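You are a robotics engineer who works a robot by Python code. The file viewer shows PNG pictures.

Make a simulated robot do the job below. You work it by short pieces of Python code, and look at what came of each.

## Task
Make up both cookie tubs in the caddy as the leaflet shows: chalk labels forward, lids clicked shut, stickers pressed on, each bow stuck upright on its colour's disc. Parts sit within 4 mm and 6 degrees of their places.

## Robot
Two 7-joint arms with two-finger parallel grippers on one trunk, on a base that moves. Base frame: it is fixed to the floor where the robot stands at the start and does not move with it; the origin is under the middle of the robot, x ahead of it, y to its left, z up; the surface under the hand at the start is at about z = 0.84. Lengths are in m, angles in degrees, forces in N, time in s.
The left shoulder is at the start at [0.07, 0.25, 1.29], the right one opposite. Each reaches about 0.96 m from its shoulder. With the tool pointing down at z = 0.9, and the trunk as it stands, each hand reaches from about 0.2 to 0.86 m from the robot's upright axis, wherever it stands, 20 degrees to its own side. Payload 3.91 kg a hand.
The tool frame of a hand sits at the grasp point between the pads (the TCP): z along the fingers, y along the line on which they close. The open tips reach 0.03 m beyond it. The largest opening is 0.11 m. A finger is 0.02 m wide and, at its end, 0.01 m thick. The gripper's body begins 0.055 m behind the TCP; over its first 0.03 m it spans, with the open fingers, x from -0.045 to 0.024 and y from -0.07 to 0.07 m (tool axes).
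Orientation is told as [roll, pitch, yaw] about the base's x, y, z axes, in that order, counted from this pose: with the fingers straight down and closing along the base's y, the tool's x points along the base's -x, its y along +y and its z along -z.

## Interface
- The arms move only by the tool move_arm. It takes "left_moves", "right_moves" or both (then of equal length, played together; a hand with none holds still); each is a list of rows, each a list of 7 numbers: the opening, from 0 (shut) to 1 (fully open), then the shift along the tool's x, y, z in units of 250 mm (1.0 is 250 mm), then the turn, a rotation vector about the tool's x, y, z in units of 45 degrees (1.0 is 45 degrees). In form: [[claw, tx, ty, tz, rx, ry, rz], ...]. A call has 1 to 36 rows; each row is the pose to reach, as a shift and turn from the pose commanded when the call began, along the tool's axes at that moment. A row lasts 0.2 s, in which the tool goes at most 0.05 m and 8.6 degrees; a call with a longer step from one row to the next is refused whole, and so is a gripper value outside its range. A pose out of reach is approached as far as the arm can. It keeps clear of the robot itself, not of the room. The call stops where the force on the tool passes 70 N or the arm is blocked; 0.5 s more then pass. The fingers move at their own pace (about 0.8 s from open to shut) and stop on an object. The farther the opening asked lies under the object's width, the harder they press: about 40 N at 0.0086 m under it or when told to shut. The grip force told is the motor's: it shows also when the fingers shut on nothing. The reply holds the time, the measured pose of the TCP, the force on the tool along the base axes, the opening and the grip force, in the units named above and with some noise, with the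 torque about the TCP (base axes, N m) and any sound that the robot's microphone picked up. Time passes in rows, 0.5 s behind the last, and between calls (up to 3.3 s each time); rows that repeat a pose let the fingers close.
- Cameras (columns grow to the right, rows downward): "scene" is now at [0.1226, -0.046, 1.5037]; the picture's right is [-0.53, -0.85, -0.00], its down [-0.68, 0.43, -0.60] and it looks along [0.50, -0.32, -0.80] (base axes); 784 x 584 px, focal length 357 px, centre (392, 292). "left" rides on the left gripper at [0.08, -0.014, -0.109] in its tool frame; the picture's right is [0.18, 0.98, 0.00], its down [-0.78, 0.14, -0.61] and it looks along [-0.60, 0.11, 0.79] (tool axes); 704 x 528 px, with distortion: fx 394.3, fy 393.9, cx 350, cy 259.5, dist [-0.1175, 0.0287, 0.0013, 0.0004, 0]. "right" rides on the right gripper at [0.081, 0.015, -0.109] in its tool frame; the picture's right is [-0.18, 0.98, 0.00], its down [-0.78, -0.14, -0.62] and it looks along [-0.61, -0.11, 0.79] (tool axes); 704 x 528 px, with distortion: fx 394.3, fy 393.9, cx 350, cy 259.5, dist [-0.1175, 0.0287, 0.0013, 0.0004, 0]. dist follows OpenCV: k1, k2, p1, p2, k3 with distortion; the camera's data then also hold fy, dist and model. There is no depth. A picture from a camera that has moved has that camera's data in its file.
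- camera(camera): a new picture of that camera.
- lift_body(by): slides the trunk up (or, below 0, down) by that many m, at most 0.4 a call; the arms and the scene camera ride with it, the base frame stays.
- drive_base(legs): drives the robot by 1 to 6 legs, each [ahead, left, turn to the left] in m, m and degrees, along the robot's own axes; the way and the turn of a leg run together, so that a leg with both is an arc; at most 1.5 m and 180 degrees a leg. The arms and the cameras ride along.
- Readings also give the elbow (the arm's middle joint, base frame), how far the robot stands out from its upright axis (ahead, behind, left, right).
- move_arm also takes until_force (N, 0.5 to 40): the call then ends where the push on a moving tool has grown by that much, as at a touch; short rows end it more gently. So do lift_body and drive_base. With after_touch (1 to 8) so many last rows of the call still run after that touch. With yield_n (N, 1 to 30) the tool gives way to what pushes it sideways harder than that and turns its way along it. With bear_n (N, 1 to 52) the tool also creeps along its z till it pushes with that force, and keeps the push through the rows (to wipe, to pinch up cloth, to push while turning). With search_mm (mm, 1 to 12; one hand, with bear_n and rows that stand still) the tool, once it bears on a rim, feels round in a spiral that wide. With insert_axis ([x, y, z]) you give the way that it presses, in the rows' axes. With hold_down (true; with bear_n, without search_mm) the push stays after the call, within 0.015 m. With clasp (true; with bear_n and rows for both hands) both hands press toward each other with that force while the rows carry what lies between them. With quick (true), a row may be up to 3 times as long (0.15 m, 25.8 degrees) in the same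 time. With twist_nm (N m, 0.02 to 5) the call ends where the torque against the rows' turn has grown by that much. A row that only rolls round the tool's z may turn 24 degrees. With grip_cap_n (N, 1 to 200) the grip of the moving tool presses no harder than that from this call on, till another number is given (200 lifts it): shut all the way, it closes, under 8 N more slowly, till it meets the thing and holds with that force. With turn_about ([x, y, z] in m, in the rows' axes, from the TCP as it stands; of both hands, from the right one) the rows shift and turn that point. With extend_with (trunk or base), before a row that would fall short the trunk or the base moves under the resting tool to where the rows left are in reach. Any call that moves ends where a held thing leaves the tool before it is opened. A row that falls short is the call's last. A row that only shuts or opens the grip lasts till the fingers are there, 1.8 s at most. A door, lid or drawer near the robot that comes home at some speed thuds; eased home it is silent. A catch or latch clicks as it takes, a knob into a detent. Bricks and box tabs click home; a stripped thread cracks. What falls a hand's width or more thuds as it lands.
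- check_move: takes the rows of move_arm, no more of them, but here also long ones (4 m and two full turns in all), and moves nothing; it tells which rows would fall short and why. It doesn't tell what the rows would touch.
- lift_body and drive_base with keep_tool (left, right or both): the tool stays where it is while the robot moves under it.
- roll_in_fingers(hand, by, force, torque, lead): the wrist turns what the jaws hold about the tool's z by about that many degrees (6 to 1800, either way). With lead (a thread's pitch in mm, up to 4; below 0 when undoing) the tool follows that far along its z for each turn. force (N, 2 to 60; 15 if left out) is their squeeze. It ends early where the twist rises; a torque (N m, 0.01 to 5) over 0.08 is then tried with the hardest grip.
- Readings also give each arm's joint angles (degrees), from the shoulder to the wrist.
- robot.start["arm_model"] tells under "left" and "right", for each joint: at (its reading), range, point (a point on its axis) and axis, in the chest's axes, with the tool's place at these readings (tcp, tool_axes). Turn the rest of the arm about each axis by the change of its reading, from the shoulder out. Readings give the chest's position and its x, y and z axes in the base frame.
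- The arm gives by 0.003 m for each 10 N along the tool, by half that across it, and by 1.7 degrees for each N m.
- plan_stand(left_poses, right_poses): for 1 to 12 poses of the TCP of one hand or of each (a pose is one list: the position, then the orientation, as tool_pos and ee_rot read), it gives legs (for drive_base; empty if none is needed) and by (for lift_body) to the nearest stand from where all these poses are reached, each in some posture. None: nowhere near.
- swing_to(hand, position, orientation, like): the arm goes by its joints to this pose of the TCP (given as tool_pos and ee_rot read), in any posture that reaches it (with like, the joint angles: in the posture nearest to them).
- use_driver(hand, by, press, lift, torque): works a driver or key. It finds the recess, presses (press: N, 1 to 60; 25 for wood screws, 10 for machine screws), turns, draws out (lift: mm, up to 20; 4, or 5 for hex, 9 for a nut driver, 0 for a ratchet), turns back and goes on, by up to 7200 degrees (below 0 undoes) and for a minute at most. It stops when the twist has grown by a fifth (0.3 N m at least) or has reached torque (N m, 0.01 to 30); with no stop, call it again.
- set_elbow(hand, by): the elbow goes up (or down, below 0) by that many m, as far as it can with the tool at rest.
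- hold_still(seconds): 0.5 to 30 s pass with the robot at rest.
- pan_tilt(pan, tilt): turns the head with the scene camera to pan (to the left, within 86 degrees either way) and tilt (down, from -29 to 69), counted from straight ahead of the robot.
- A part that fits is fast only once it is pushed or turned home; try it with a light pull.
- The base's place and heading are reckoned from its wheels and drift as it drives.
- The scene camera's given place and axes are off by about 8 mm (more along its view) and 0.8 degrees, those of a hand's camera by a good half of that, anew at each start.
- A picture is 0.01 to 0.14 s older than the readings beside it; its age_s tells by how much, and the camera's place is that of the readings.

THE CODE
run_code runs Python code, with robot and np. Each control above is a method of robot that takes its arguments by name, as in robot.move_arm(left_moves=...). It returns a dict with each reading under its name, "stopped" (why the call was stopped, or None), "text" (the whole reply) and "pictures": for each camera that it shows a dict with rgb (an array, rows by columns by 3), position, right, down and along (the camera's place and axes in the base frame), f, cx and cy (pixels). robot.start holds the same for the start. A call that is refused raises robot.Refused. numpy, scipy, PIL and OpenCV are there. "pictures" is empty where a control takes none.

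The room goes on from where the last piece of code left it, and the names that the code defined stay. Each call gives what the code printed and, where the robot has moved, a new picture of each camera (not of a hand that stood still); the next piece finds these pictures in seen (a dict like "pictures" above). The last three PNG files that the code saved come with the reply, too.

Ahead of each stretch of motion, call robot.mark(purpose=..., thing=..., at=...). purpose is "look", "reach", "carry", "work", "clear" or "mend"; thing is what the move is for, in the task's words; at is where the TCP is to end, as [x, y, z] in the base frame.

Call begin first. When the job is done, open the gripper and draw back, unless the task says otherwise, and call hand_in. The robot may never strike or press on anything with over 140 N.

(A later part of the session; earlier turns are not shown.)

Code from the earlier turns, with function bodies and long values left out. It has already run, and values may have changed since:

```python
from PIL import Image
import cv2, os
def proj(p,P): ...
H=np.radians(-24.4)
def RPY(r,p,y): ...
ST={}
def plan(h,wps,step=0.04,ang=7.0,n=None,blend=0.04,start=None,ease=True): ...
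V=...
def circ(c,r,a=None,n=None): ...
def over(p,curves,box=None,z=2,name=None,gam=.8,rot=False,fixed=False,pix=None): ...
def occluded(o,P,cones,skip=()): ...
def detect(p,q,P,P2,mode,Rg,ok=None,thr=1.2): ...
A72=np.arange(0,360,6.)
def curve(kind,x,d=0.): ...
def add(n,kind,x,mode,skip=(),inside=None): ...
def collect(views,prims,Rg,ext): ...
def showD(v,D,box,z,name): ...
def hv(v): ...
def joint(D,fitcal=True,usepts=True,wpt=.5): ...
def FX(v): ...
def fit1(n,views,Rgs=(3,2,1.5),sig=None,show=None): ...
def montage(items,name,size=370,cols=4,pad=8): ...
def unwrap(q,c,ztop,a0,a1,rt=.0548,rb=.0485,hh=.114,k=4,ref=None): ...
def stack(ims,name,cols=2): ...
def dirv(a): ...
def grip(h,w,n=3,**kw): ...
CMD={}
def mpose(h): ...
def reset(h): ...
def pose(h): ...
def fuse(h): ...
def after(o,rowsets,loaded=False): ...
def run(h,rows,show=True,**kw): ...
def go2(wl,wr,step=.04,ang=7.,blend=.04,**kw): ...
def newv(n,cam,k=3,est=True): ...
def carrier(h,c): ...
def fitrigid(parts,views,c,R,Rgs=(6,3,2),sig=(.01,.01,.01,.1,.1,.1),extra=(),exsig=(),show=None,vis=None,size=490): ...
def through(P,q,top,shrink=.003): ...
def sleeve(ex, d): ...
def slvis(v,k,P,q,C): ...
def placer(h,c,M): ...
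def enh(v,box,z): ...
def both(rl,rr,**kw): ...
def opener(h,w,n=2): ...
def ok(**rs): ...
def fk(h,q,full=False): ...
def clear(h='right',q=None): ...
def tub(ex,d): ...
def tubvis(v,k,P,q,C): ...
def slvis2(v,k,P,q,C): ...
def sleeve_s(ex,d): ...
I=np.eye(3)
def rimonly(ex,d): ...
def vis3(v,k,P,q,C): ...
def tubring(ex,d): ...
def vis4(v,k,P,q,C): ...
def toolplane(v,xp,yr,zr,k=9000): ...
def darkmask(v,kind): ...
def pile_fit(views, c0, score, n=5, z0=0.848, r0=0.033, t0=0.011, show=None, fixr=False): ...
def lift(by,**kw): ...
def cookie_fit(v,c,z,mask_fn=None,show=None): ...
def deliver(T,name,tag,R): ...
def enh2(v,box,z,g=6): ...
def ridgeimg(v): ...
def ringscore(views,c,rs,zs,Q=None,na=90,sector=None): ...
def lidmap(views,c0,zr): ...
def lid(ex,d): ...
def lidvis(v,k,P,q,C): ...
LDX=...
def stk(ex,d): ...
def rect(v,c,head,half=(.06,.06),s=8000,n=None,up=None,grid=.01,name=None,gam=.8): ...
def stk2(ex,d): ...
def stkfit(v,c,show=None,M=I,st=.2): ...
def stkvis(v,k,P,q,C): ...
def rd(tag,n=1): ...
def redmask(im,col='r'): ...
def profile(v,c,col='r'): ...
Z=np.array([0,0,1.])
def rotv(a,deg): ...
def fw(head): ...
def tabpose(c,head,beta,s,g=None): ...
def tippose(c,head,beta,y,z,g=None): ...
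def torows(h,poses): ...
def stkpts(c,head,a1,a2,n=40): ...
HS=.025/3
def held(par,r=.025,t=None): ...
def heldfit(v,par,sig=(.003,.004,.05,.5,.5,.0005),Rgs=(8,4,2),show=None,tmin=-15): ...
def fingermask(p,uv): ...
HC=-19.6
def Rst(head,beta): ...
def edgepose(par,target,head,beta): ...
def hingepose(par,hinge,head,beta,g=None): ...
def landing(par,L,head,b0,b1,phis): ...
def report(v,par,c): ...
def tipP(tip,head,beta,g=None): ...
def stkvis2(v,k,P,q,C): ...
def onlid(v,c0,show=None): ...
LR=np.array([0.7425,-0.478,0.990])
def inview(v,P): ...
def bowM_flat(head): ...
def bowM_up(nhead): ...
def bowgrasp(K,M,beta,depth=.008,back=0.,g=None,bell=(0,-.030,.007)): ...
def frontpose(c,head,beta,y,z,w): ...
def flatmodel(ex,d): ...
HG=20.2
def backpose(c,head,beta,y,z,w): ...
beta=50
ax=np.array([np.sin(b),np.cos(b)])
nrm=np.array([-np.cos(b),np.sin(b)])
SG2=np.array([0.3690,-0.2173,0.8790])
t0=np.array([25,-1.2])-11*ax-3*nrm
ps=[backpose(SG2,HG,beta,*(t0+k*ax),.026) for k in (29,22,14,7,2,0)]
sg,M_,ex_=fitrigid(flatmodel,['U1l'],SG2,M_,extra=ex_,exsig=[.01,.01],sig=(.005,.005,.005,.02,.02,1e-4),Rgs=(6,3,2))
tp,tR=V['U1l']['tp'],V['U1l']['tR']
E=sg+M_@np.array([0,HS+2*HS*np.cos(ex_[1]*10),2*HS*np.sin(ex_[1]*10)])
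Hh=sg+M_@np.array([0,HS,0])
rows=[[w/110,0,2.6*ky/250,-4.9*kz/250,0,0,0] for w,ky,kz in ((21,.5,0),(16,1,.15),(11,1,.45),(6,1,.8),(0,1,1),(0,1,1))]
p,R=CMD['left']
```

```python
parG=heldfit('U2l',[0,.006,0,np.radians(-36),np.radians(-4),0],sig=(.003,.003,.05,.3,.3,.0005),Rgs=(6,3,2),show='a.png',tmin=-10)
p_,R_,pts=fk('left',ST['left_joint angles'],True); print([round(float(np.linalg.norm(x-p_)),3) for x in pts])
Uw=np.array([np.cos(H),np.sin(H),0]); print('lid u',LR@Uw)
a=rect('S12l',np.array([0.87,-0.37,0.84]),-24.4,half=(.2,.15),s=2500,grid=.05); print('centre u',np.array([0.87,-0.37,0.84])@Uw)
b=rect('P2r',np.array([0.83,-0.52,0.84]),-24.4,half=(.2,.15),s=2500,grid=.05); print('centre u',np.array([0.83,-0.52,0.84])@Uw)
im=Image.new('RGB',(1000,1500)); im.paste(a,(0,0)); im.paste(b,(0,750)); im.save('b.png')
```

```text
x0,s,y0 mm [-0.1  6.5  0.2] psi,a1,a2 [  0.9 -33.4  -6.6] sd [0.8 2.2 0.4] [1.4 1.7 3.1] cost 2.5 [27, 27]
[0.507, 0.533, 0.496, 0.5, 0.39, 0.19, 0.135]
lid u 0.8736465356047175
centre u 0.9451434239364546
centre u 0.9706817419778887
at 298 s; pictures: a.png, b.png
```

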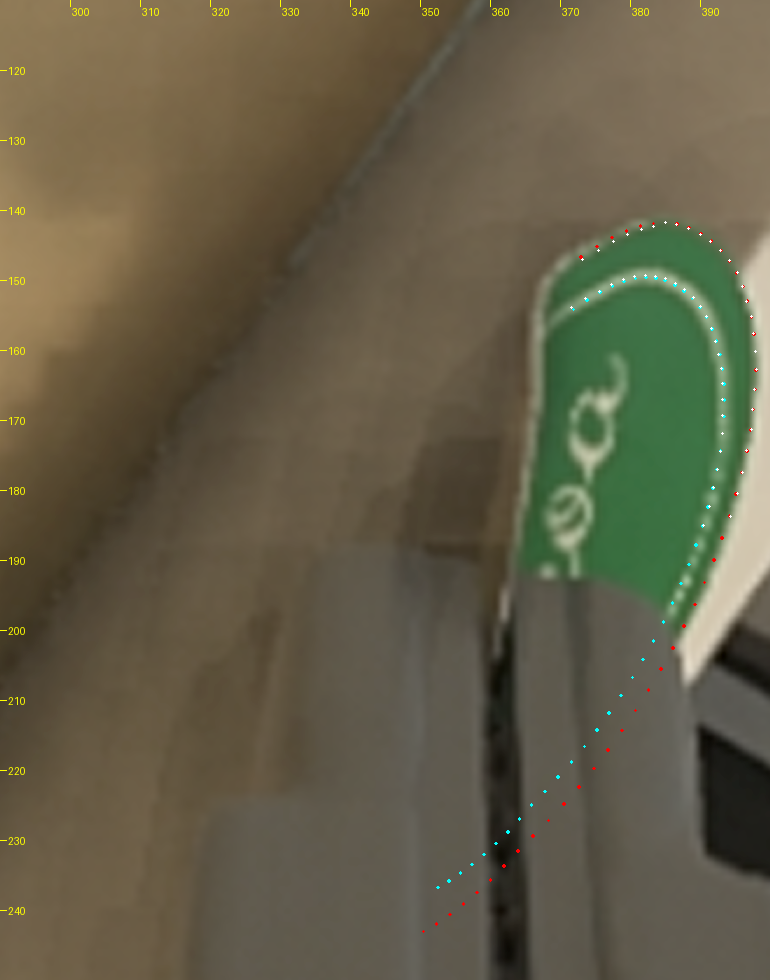

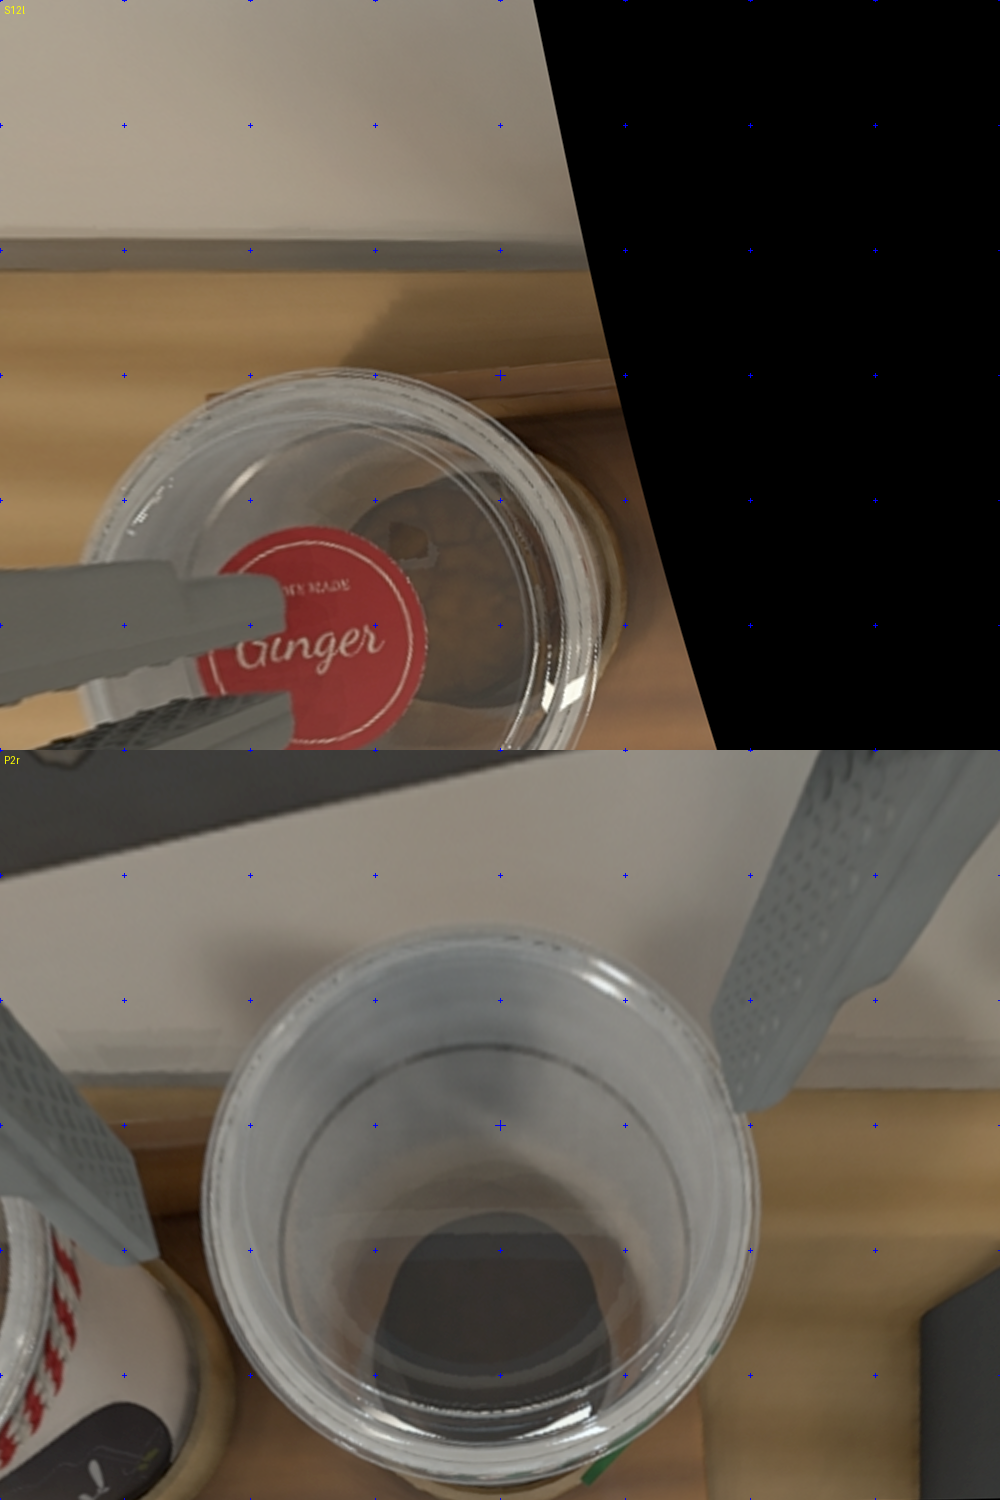

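```python
parG[3:5]=0; f=fw(HC); r=np.cross(f,Z)
def hp(L,y,z,beta,g=None): return hingepose(parG,np.array(L)+f*y*1e-3+Z*z*1e-3,HC,beta,g)
wh=hp(LR,-36,47,-15)
p,R=CMD['left']
rows=plan('left',[(p+[0.03,0,0.05],Rst(15,-44),None),([0.61,-0.30,1.075],Rst(-8,-22),None),(wh[0]+[-.03,.03,.006],Rst(HC,-15),None),wh],step=.04,blend=.05)
if ok(left=rows):
    robot.mark(purpose='carry',thing='green sticker',at=[float(x) for x in wh[0]])
    o=run('left',rows); print(clear('left'))
    newv('U4l','left',k=3); newv('U4s','scene',k=2)
    cR,M_,_=fitrigid(lid,['U4l'],[0.7425,-0.478,0.979],I,extra=LDX,exsig=[1e-5]*len(LDX),sig=(.01,.01,.005,.003,.003,1e-4),vis=lidvis,Rgs=(8,4,2))
    over(V['U4l'],[circ(cR,.06,A72),V['U4l']['tp']+held(parG)@V['U4l']['tR'].T],box=(180,20,500,300),z=3.5,name='a.png')
```

```text
{'left': 14} every row is in reach
t 302.0 stopped: None
left [0.7174, -0.4698, 1.0709] [15.1, -0.1, 70.3] F [0.6, -0.3, -0.7] T [0.01, 0.0, -0.02] open 0.0006 grip 9.2 q [80.9, -9.8, -91.8, 41.0, -84.4, 92.5, -39.5] elb [0.6182, -0.1441, 1.3058]
  > left joints allow a turn about the tool's z of: [130.0, -210.0]
  > stops so far: 1
  est [ 0.7176 -0.4694  1.0719] [15.  -0.  70.4]
(np.float64(0.446), np.float64(0.087))
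c [ 0.7407 -0.478   0.9782] axis [0.0018 0.     1.    ] heading -0.0 ex [0.0059 0.0524 0.0103 0.0476] sd mm/deg [0.1 0.1 0.2] [0.1 0.1 0. ] [0. 0. 0. 0.] cost 19.8 [('U4l', 0, 49), ('U4l', 1, 29), ('U4l', 2, 48)]
at 302 s; pictures: scene, left, a.png
```

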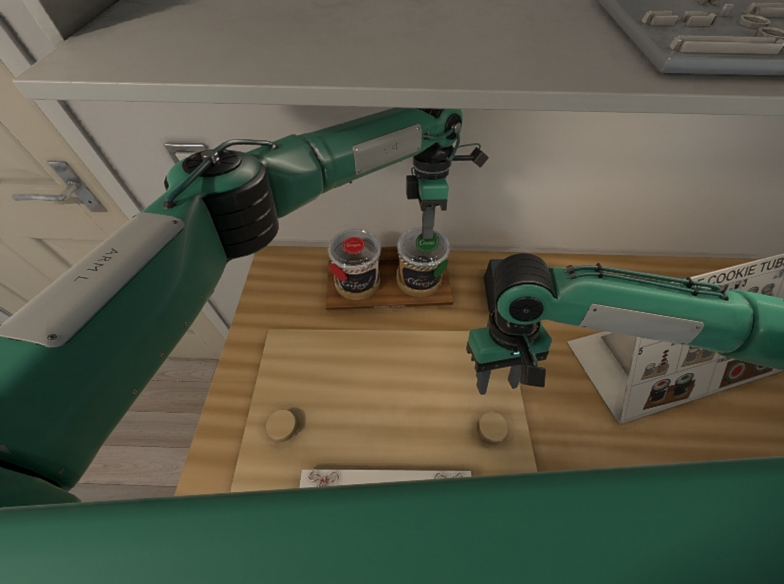

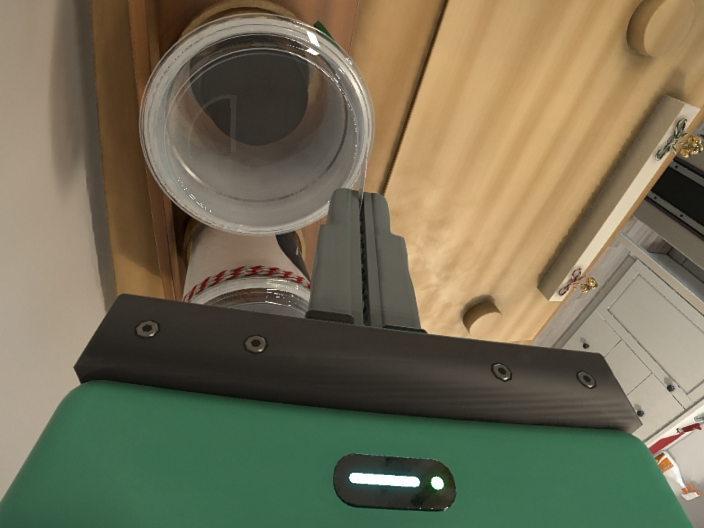

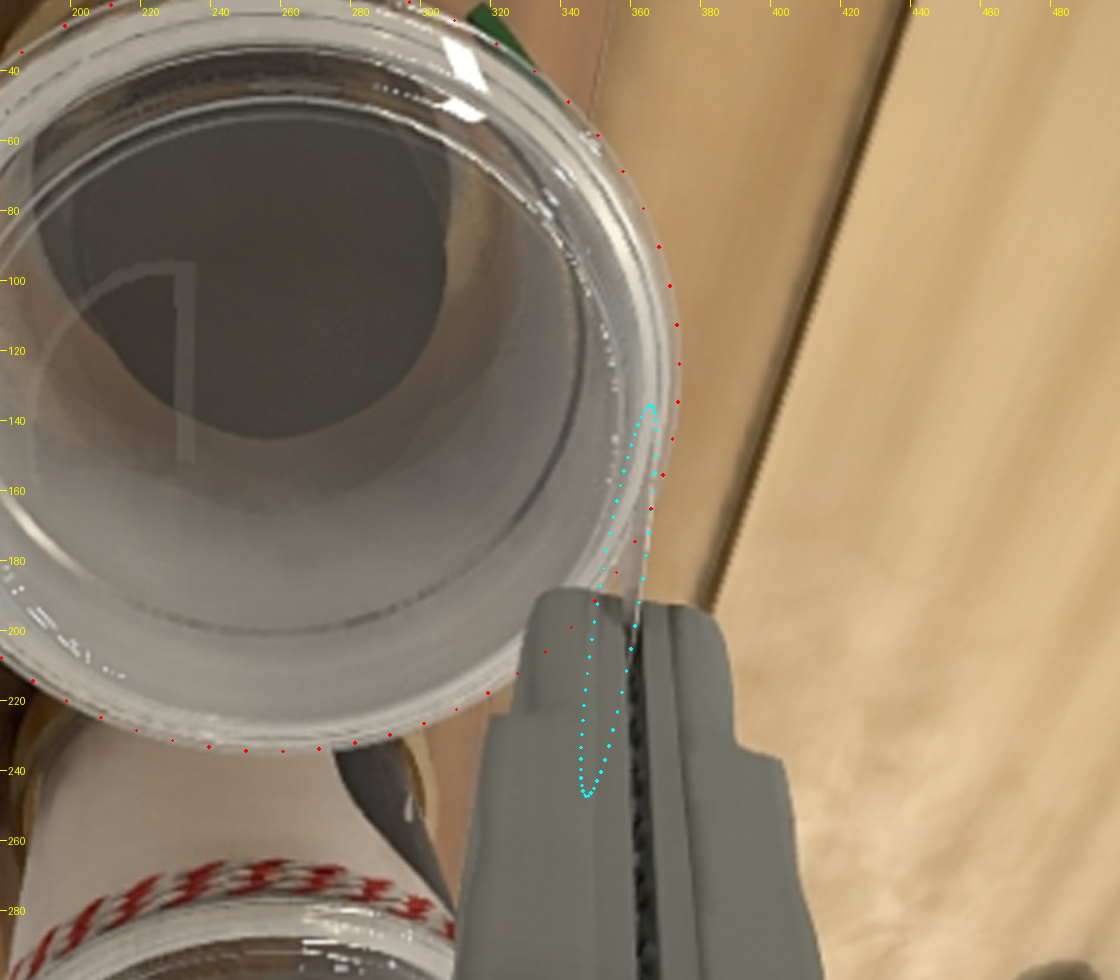

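```python
LRt=cR+[0,0,.0113]
ps=[hp(LRt,y,z,b_) for y,z,b_ in ((-33,41,-15),(-27,34,-15),(-19,30.5,-13),(-11,27.5,-11),(-4,23,-8),(2,17,-5),(6,10,-3),(7.8,5,-2),(8.1,3.2,-2))]
rows=torows('left',ps)
if ok(left=rows):
    robot.mark(purpose='carry',thing='green sticker',at=[float(x) for x in ps[-1][0]])
    o=run('left',rows,until_force=4); print(clear('left'))
    newv('U5l','left',k=3)
    cR,M_,_=fitrigid(lid,['U5l'],cR,I,extra=LDX,exsig=[1e-5]*len(LDX),sig=(.01,.01,.005,.003,.003,1e-4),vis=lidvis,Rgs=(6,3,2))
    parG5=heldfit('U5l',[*parG[:3],np.radians(-77),np.radians(-10),0],sig=(.002,.002,.03,.3,.3,.0005),Rgs=(6,3,2),show='a.png',tmin=-10)
    def reportG(v,par,c):
        tp,tR=V[v]['tp'],V[v]['tR']; Pw=tp+held(par,.025,np.radians([-19.47,19.47,90,160.53,199.47]))@tR.T
        print(((Pw-c)@np.array([r,f,Z]).T*1000).round(1).tolist())
        cen=(Pw[0]+Pw[4])/2-f*HS; hl=Pw[0]-Pw[4]; d=np.array([(cen-c)@r,(cen-c)@f])
        print('centre offset (right,fwd) mm',(d*1000).round(1),'heading',round(np.degrees(np.arctan2(hl[1],hl[0]))+90,1)); return d
    dG=reportG('U5l',parG5,cR)
    rect('U5l',cR+[0,0,.0115],HC,half=(.035,.035),s=10000,name='b.png')
```

```text
{'left': 9} every row is in reach
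t 304.9 stopped: None
left [0.75, -0.4803, 1.0299] [2.1, -0.1, 70.6] F [0.1, 1.2, 0.4] T [0.0, 0.01, 0.0] open 0.0006 grip 9.1 q [79.3, -9.7, -96.2, 41.5, -92.2, 80.4, -38.1] elb [0.6177, -0.1413, 1.2893]
  > left joints allow a turn about the tool's z of: [130.0, -210.0]
  > stops so far: 1
  est [ 0.7497 -0.4811  1.0294] [ 2.  -0.  70.5]
(np.float64(0.43), np.float64(0.103))
c [ 0.7409 -0.479   0.9778] axis [-0.0001  0.0009  1.    ] heading 0.0 ex [0.0059 0.0524 0.0103 0.0476] sd mm/deg [0.1 0.1 0.2] [0.1 0.1 0. ] [0. 0. 0. 0.] cost 15.0 [('U5l', 0, 47), ('U5l', 1, 27), ('U5l', 2, 46)]
x0,s,y0 mm [ 0.4  5.8 -0.2] psi,a1,a2 [ -0.  -71.1 -16.6] sd [0.5 1.5 0.4] [1.2 2.4 4.3] cost 4.8 [31, 32]
[[22.9, 8.0, 15.7], [23.0, -8.0, 10.9], [-0.6, -24.7, 10.8], [-24.2, -8.0, 10.9], [-24.2, 7.9, 15.8]]
centre offset (right,fwd) mm [-0.6 -0.4] heading -19.6
at 305 s; pictures: scene, left, a.png, b.png
```

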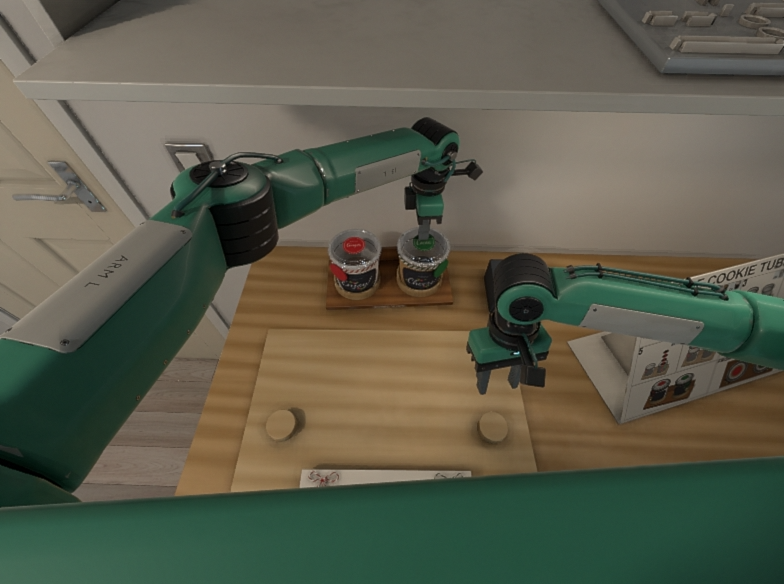

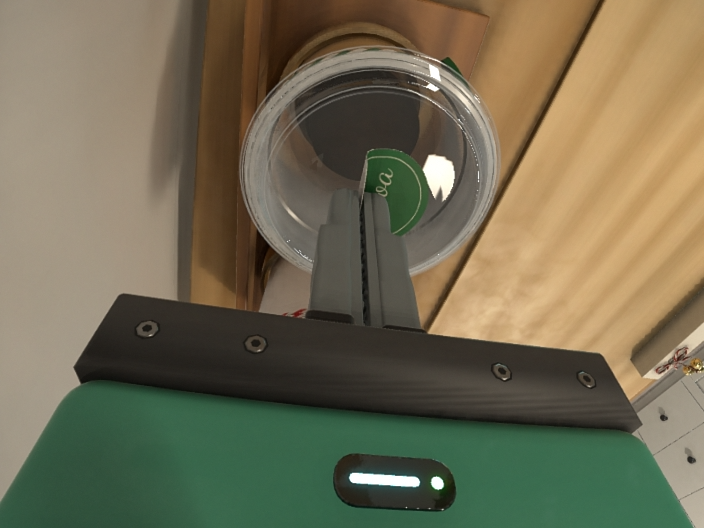

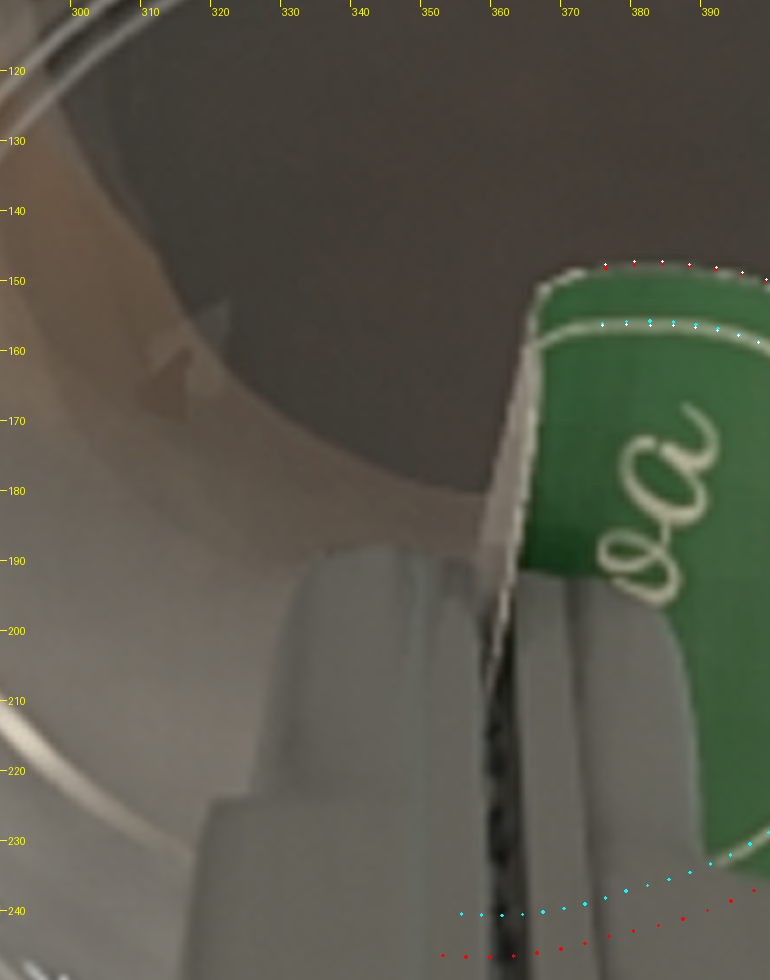

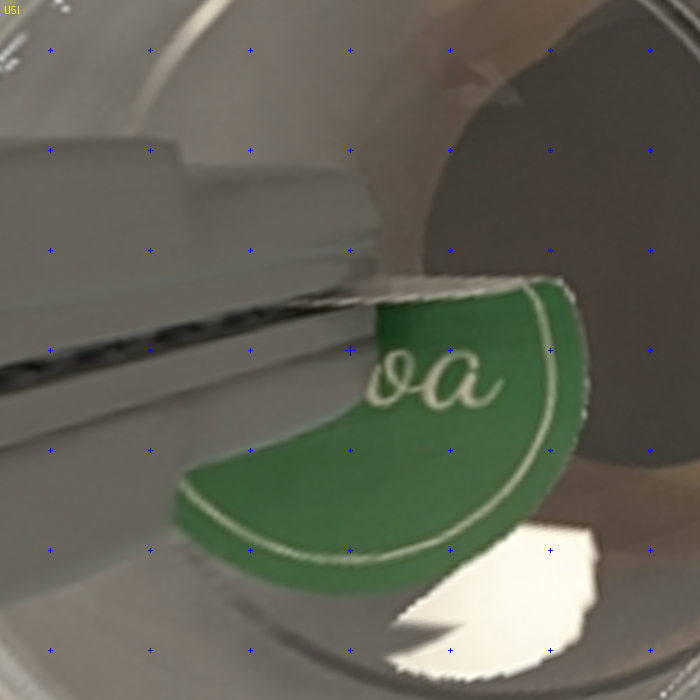

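```python
p,R=CMD['left']; dxy=0.6e-3*r+0.7e-3*f
robot.mark(purpose='work',thing='press the green sticker on the right lid',at=[float(x) for x in p+dxy-[0,0,.01]])
o=run('left',torows('left',[(p+dxy*k-[0,0,z/1000],R,None) for k,z in ((.6,1.5),(1,3),(1,4.3),(1,5.6),(1,7),(1,8.4),(1,9.8))]),until_force=5)
newv('U6l','left',k=2,est=False)
c6,M_,_=fitrigid(lid,['U6l'],cR,I,extra=LDX,exsig=[1e-5]*len(LDX),sig=(.01,.01,.005,.003,.003,1e-4),vis=lidvis,Rgs=(6,3,2))
parG6=heldfit('U6l',[*parG5[:3],np.radians(-86),np.radians(-2),0],sig=(.002,.002,.03,.3,.3,.0005),Rgs=(4,3,2),tmin=-10); d6=reportG('U6l',parG6,c6)
if o['stopped'] and np.abs(d6).max()<.002:
    p,R=CMD['left']; tip=p+R[:,2]*.03
    o=run('left',torows('left',[tipP(tip,HC,0,.005),tipP(tip+[0,0,-.001],HC,2,.005),tipP(tip+[0,0,-.002]-f*.0005,HC,4,.005)]))
    o=run('left',torows('left',[tipP(tip+[0,0,-z/1000]-f*.0005,HC,4,.005) for z in (4,6,8,10,12,14,16)]),until_force=12)
    newv('U7l','left',k=2,est=False)
    over(V['U7l'],[],box=(280,100,460,280),z=5,name='a.png')
```

```text
(pose reset; off by [-0.0001 -0.0004  0.0053] 0.3 )
t 306.6 stopped: stopped in row 6 (left hand): the force on the tool changed by as much as was asked; the commanded pose now lies on the row's line, as far along as the tool got
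left [0.7501, -0.4823, 1.0249] [2.2, -0.1, 70.7] F [0.0, -0.1, 0.5] T [0.0, 0.0, -0.02] open 0.0006 grip 9.0 q [78.9, -10.3, -96.4, 40.1, -92.3, 80.2, -38.7] elb [0.6161, -0.1452, 1.2916]
  > left joints allow a turn about the tool's z of: [130.0, -210.0]
  > stops so far: 1
  > stopped in row 6 (left hand): the force on the tool changed by as much as was asked; the commanded pose now lies on the row's line, as far along as the tool got
  est [ 0.7501 -0.4823  1.0249] [ 2.2 -0.1 70.7]
c [ 0.7403 -0.4794  0.9775] axis [0.0003 0.0008 1.    ] heading -0.0 ex [0.0059 0.0524 0.0103 0.0476] sd mm/deg [0.1 0.1 0.2] [0.1 0.1 0. ] [0. 0. 0. 0.] cost 13.5 [('U6l', 0, 46), ('U6l', 1, 31), ('U6l', 2, 44)]
x0,s,y0 mm [1.5 4.7 0. ] psi,a1,a2 [ -0.3 -88.6   2.3] sd [0.5 1.4 0.3] [1.3 2.7 5.1] cost 3.6 [30, 29]
[[24.5, 8.9, 12.6], [24.6, -7.7, 12.8], [1.1, -24.5, 12.6], [-22.6, -8.0, 13.2], [-22.7, 8.7, 12.9]]
centre offset (right,fwd) mm [0.9 0.5] heading -19.3
t 307.5 stopped: None
left [0.7458, -0.4806, 1.0233] [-4.2, 0.0, 70.2] F [1.2, -0.7, 0.0] T [0.0, -0.02, 0.0] open 0.0046 grip 0.2 q [79.8, -6.8, -98.6, 49.7, -96.8, 75.5, -31.9] elb [0.6295, -0.1247, 1.2935]
  > left joints allow a turn about the tool's z of: [140.0, -200.0]
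  > stops so far: 1
  est [ 0.7462 -0.4808  1.0231] [-4.1  0.  70.3]
  (pose reset; off by [0.0003 0.0005 0.0122] 0.2 )
t 309.2 stopped: stopped in row 6 (left hand): the force on the tool changed by as much as was asked; the commanded pose now lies on the row's line, as far along as the tool got
left [0.7469, -0.4805, 1.021] [-4.0, -0.1, 70.2] F [-0.2, -1.2, 1.7] T [0.0, 0.04, -0.02] open 0.0046 grip 0.1 q [79.5, -7.2, -98.6, 48.9, -96.7, 75.4, -32.4] elb [0.6269, -0.1269, 1.2955]
  > left joints allow a turn about the tool's z of: [140.0, -200.0]
  > stops so far: 1
  > stopped in row 6 (left hand): the force on the tool changed by as much as was asked; the commanded pose now lies on the row's line, as far along as the tool got
  est [ 0.7469 -0.4805  1.021 ] [-4.  -0.1 70.2]
at 309 s; pictures: scene, left, a.png
```

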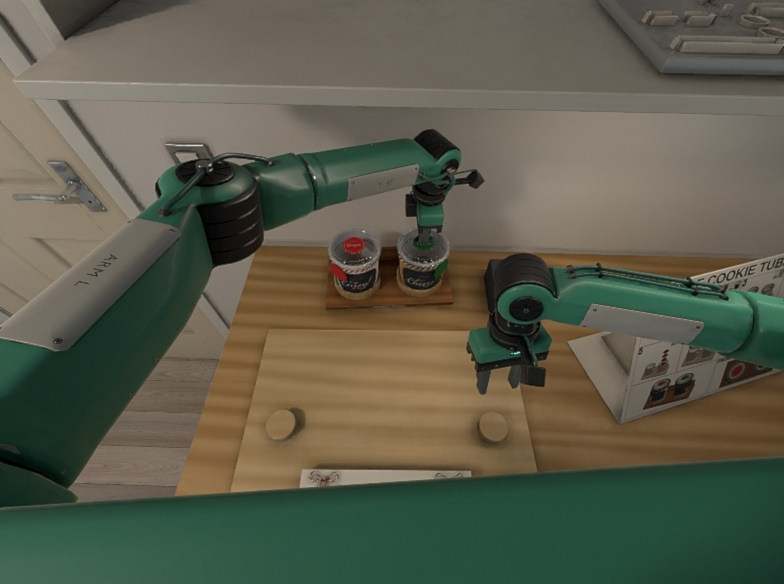

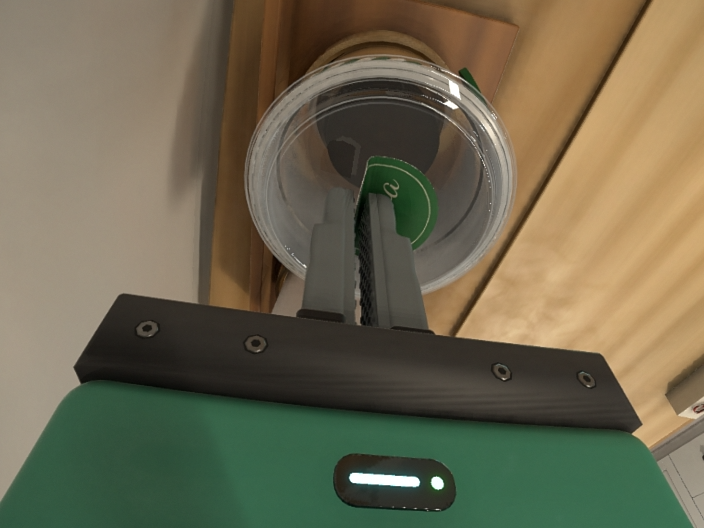

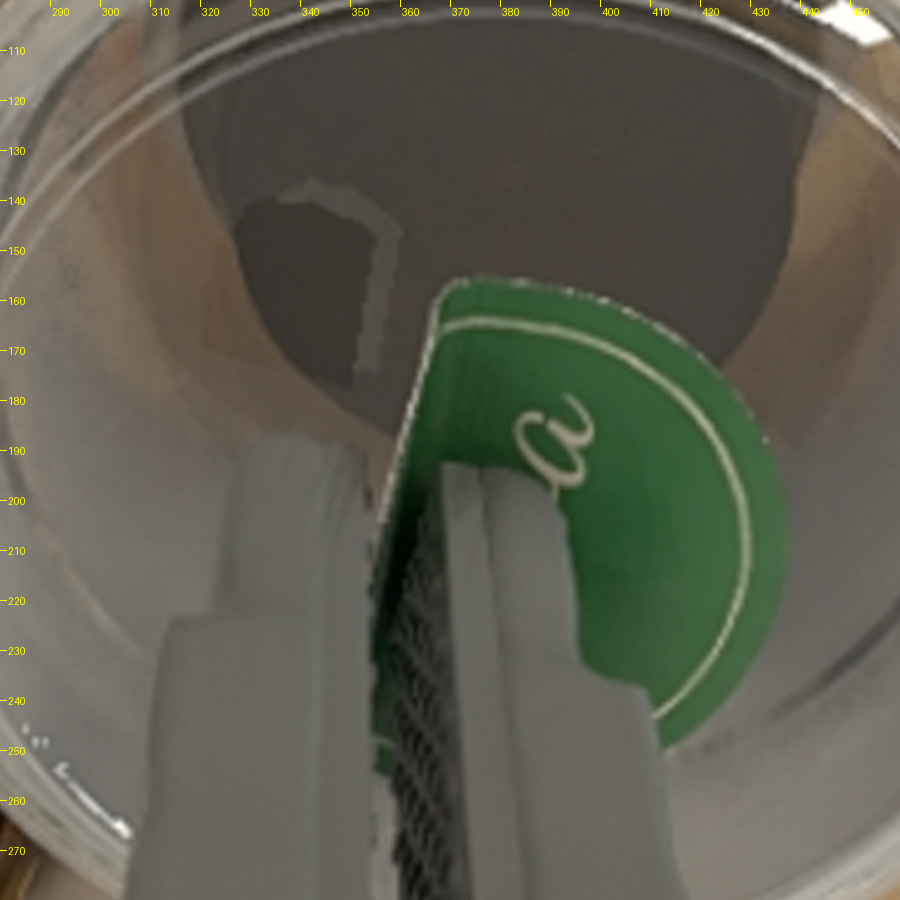

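```python
c7,M_,_=fitrigid(lid,['U7l'],cR,I,extra=LDX,exsig=[1e-5]*len(LDX),sig=(.01,.01,.005,.003,.003,1e-4),vis=lidvis,Rgs=(6,3,2))
def vis7(v,k,P,q,C):
    uv=proj(q,P); return (uv[:,0]>372)&~((uv[:,1]>190)&(uv[:,0]<415))
s7,M7,ex7=fitrigid(flatmodel,['U7l'],c7+[0,0,.0115],bowM_flat(HC),extra=[0,.14],exsig=[.03,1e-4],sig=(.005,.005,.002,.01,.05,.03),Rgs=(5,3,2),vis=vis7,show='a.png',size=700)
print(((s7-c7)@np.array([r,f,Z]).T*1000).round(1),np.degrees(ex7*10))
```

```text
c [ 0.739  -0.4786  0.9788] axis [ 0.0002 -0.0002  1.    ] heading 0.0 ex [0.0059 0.0524 0.0103 0.0476] sd mm/deg [0.1 0.1 0.2] [0.1 0.1 0. ] [0. 0. 0. 0.] cost 12.7 [('U7l', 0, 42), ('U7l', 1, 33), ('U7l', 2, 43)]
c [ 0.739  -0.4792  0.9907] axis [-0.0225 -0.0006  0.9997] heading -109.6 ex [0.0042 0.14  ] sd mm/deg [0.1 0.8 1.7] [0.6 1.8 1.7] [5.  0.1] cost 4.7 [('U7l', 0, 20), ('U7l', 1, 20)]
[ 0.5  0.2 11.9] [ 2.4097 80.2141]
at 309 s; pictures: a.png
```

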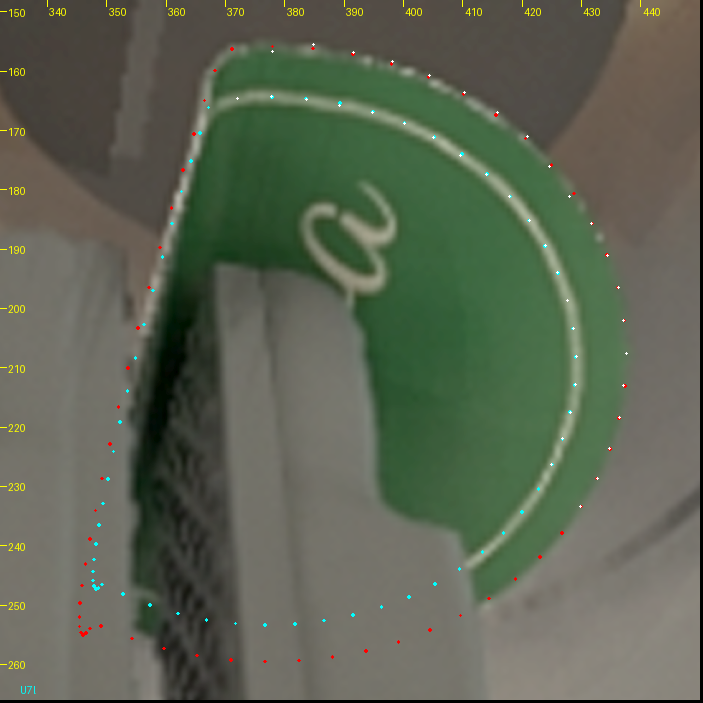

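```python
p,R=CMD['left']; cm=(p.copy(),R.copy())
o=run('left',torows('left',[(p+[0,0,-z/1000],R,None) for z in (3,6,8,8,8)])); CMD['left']=(p+[0,0,-.008],R)
tip=p+R[:,2]*.03
ps=[tipP(tip+[0,0,z/1000]+f*y/1000,HC,b_,w) for z,y,b_,w in ((-3,0,4,.005),(1,0,4,.005),(5,1,3,.009),(12,0,2,.009),(19,-1,1,.009),(23,-2,0,.009))]
o=run('left',torows('left',ps))
newv('U8l','left',k=3)
c8,M_,_=fitrigid(lid,['U8l'],cR,I,extra=LDX,exsig=[1e-5]*len(LDX),sig=(.01,.01,.005,.003,.003,1e-4),vis=lidvis,Rgs=(6,3,2))
over(V['U8l'],[circ(c8+[0,0,.0105],.025,A72)],box=(280,80,460,260),z=5,name='a.png')
```

```text
(pose reset; off by [ 0.0006 -0.0012  0.0068] 0.1 )
t 310.2 stopped: None
left [0.7475, -0.4817, 1.0198] [-4.0, 0.0, 70.1] F [0.2, 2.1, 18.5] T [0.13, 0.1, -0.03] open 0.0046 grip 0.0 q [79.3, -7.6, -98.6, 47.8, -96.7, 75.4, -33.0] elb [0.6252, -0.1301, 1.2932]
  > left joints allow a turn about the tool's z of: [130.0, -210.0]
  > stops so far: 1
  est [ 0.7475 -0.4817  1.0198] [-4.  -0.  70.1]
t 311.7 stopped: None
left [0.7458, -0.4819, 1.0421] [-0.4, -0.1, 70.6] F [-0.6, 0.4, -0.1] T [0.0, -0.03, 0.04] open 0.0085 grip 0.1 q [80.8, -7.8, -96.7, 46.8, -93.5, 79.4, -34.5] elb [0.6281, -0.1297, 1.3007]
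  > left joints allow a turn about the tool's z of: [130.0, -210.0]
  > stops so far: 1
  est [ 0.7464 -0.4812  1.0431] [-0.2 -0.1 70.5]
c [ 0.7401 -0.478   0.9788] axis [0.0018 0.0004 1.    ] heading -0.0 ex [0.0059 0.0524 0.0103 0.0476] sd mm/deg [0.1 0.1 0.2] [0.2 0.1 0. ] [0. 0. 0. 0.] cost 16.3 [('U8l', 0, 39), ('U8l', 1, 31), ('U8l', 2, 42)]
at 312 s; pictures: scene, left, a.png
```

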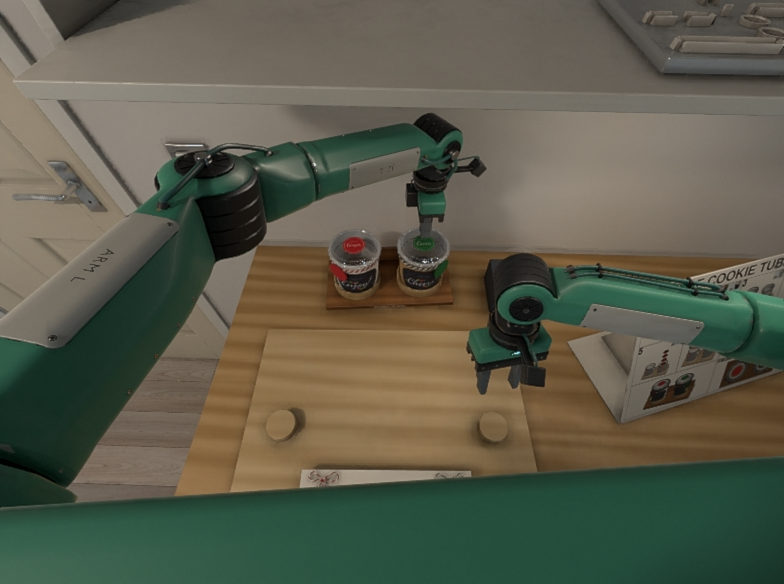

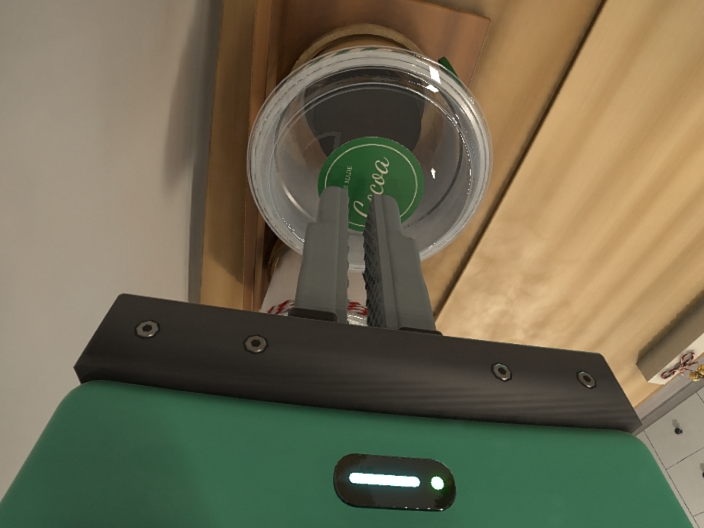

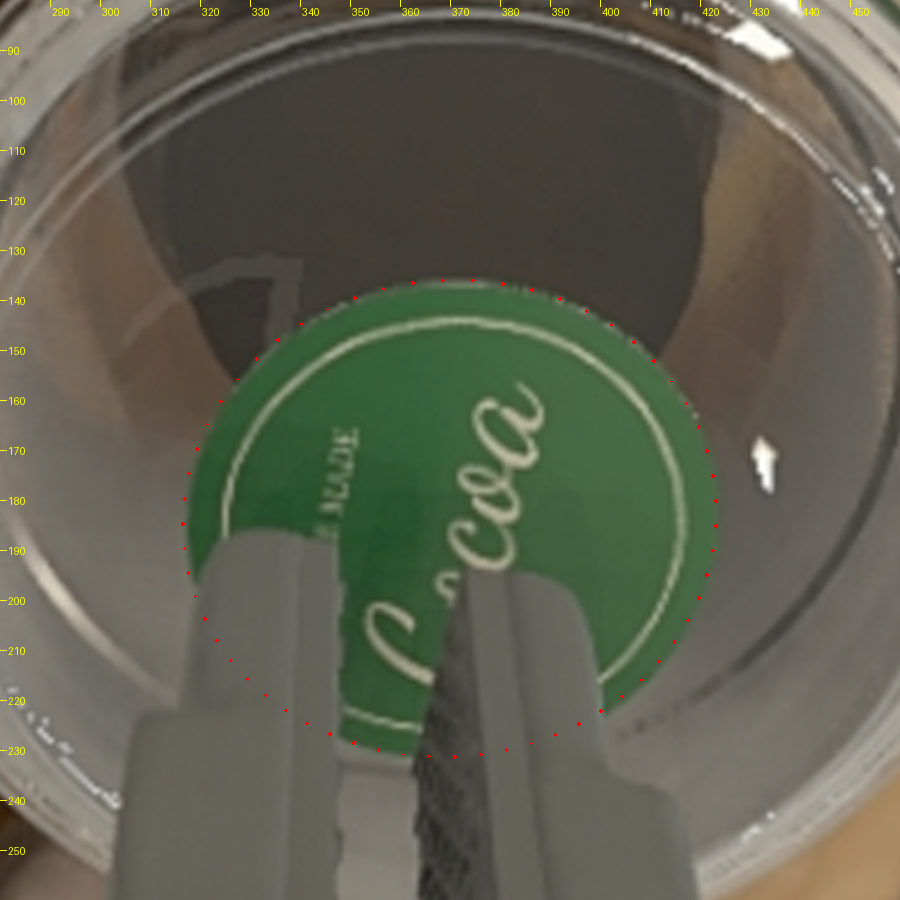

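```python
c8,s8=onlid('U8l',c8)
xy=s8[:2]; p=CMD['left'][0]
pl=[tipP([*(p[:2]+(xy-p[:2])*k),z],HC,0,.009) for k,z in ((.6,1.007),(1,0.999),(1,0.993),(1,0.988),(1,0.984),(1,0.981),(1,0.981),(1,0.981),(1,0.981),(1,0.985))]
KG=np.array([0.3050,-0.3255,0.8763]); HB=-23.4; BB=35
wb=bowgrasp(KG,bowM_flat(HB),BB,back=.04,g=.045)
rr=plan('right',[(wb[0]-wb[1][:,2]*.045+[0,-.01,0],RPY(0,30,-21),.045),wb],step=.03,blend=.04,n=len(pl))
rl=torows('left',pl)
if ok(left=rl,right=rr):
    robot.mark(purpose='work',thing='press the green sticker on the right lid',at=[float(xy[0]),float(xy[1]),1.02])
    o=both(rl,rr); CMD['left']=pl[-1][:2]; LHOLD=pl[-1][:2]; print(clear('right'),clear('left'))
    newv('V0r','right')
    rect('V0r',KG+[0,0,.004]-fw(HB)*.015,HB,half=(.05,.05),s=9000,name='a.png')
```

```text
c [ 0.7401 -0.478   0.9788] axis [0.0018 0.0004 1.    ] heading -0.0 ex [0.0059 0.0524 0.0103 0.0476] sd mm/deg [0.1 0.1 0.2] [0.2 0.1 0. ] [0. 0. 0. 0.] cost 16.3 [('U8l', 0, 39), ('U8l', 1, 31), ('U8l', 2, 42)]
c [ 0.7398 -0.4777  0.989 ] axis [-0.0011 -0.005   1.    ] heading -0.0 ex [0.0215] sd mm/deg [0.1 0.3 0.8] [0.5 0.5 0. ] [0.] cost 4.7 [('U8l', 0, 33), ('U8l', 1, 32)]
sticker - lid (right,fwd,up) mm [-0.2 -0.3 10.2]
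{'left': 10, 'right': 10} every row is in reach
t 314.9 stopped: None
left [0.7389, -0.4781, 1.0185] [0.0, -0.1, 70.4] F [-0.1, 0.2, 11.4] T [0.02, 0.03, 0.0] open 0.0085 grip 0.0 q [78.9, -7.9, -97.5, 46.6, -94.1, 78.0, -34.5] elb [0.6245, -0.1309, 1.2901]
right [0.312, -0.3271, 0.9349] [-0.2, 35.0, -23.4] F [-0.4, 0.8, 0.2] T [0.0, 0.0, 0.01] open 0.0453 grip 0.0 q [37.4, 38.6, -83.3, 123.2, 76.3, -91.7, 86.5] elb [0.2279, -0.689, 1.1105]
  > left joints allow a turn about the tool's z of: [130.0, -210.0]
  > right joints allow a turn about the tool's z of: [90.0, -260.0]
  > stops so far: 1
  est left [ 0.7398 -0.4777  1.015 ] [ 0.   0.  70.4]
  est right [ 0.3106 -0.3276  0.9343] [ -0.1  35.  -23.4]
(np.float64(0.155), np.float64(0.316)) (np.float64(0.417), np.float64(0.108))
at 315 s; pictures: scene, right, left, a.png
```

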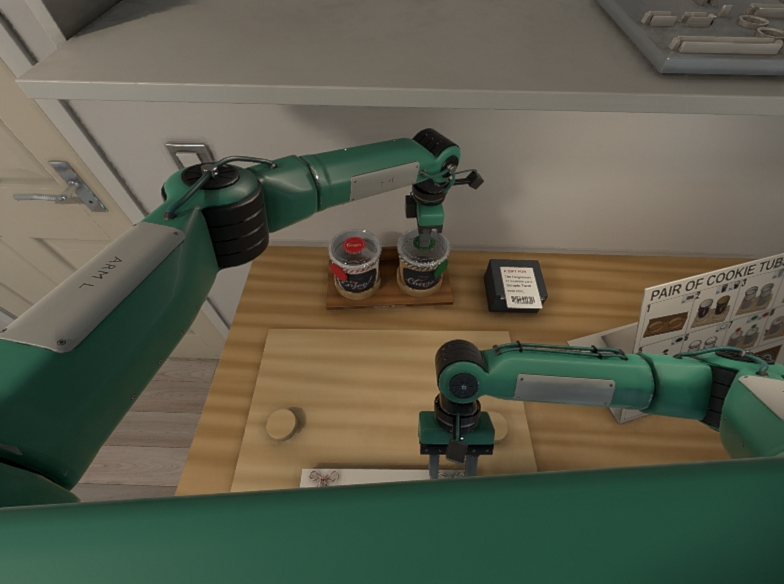

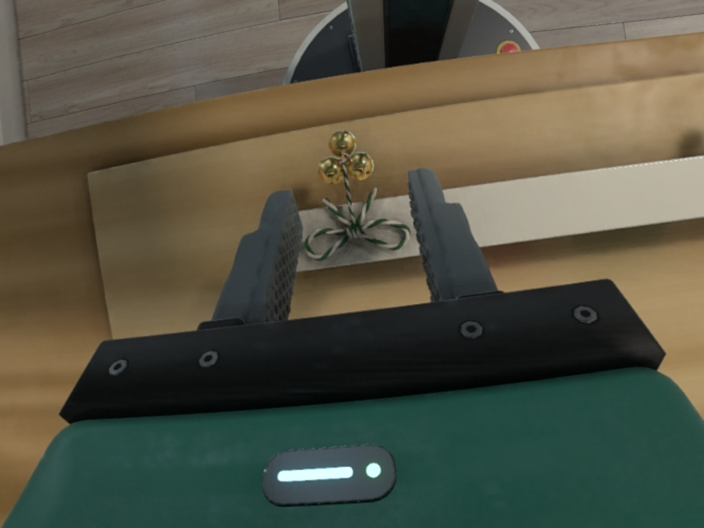

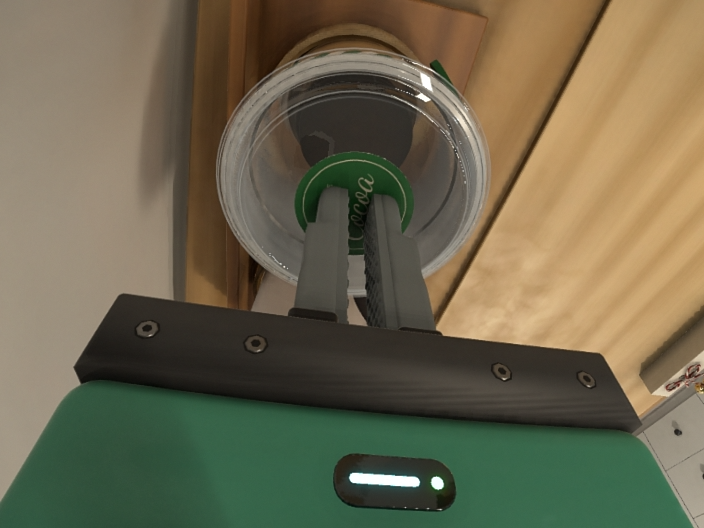

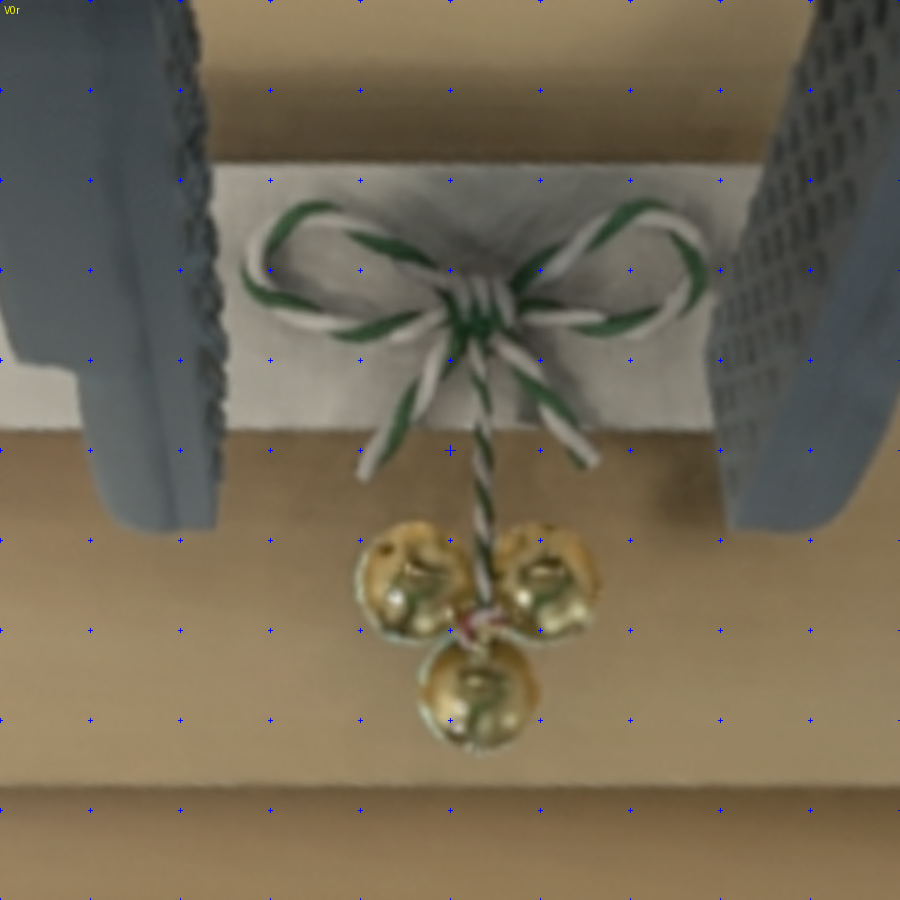

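```python
p=V['LF']['rgb']
def crop(box,z,g=.55):
    a=cv2.resize(p[box[1]:box[3],box[0]:box[2]],None,fx=z,fy=z,interpolation=cv2.INTER_LANCZOS4)[::-1,::-1]
    return Image.fromarray(np.clip(255*(a/a.max())**g,0,255).astype(np.uint8))
a=crop((342,2,478,74),11); b=crop((80,88,186,148),11); c=crop((116,4,278,76),9)
im=Image.new('RGB',(1500,1460)); im.paste(a,(0,0)); im.paste(b,(0,795)); im.save('a.png'); c.save('b.png')
```

```text
at 315 s; pictures: a.png, b.png
```

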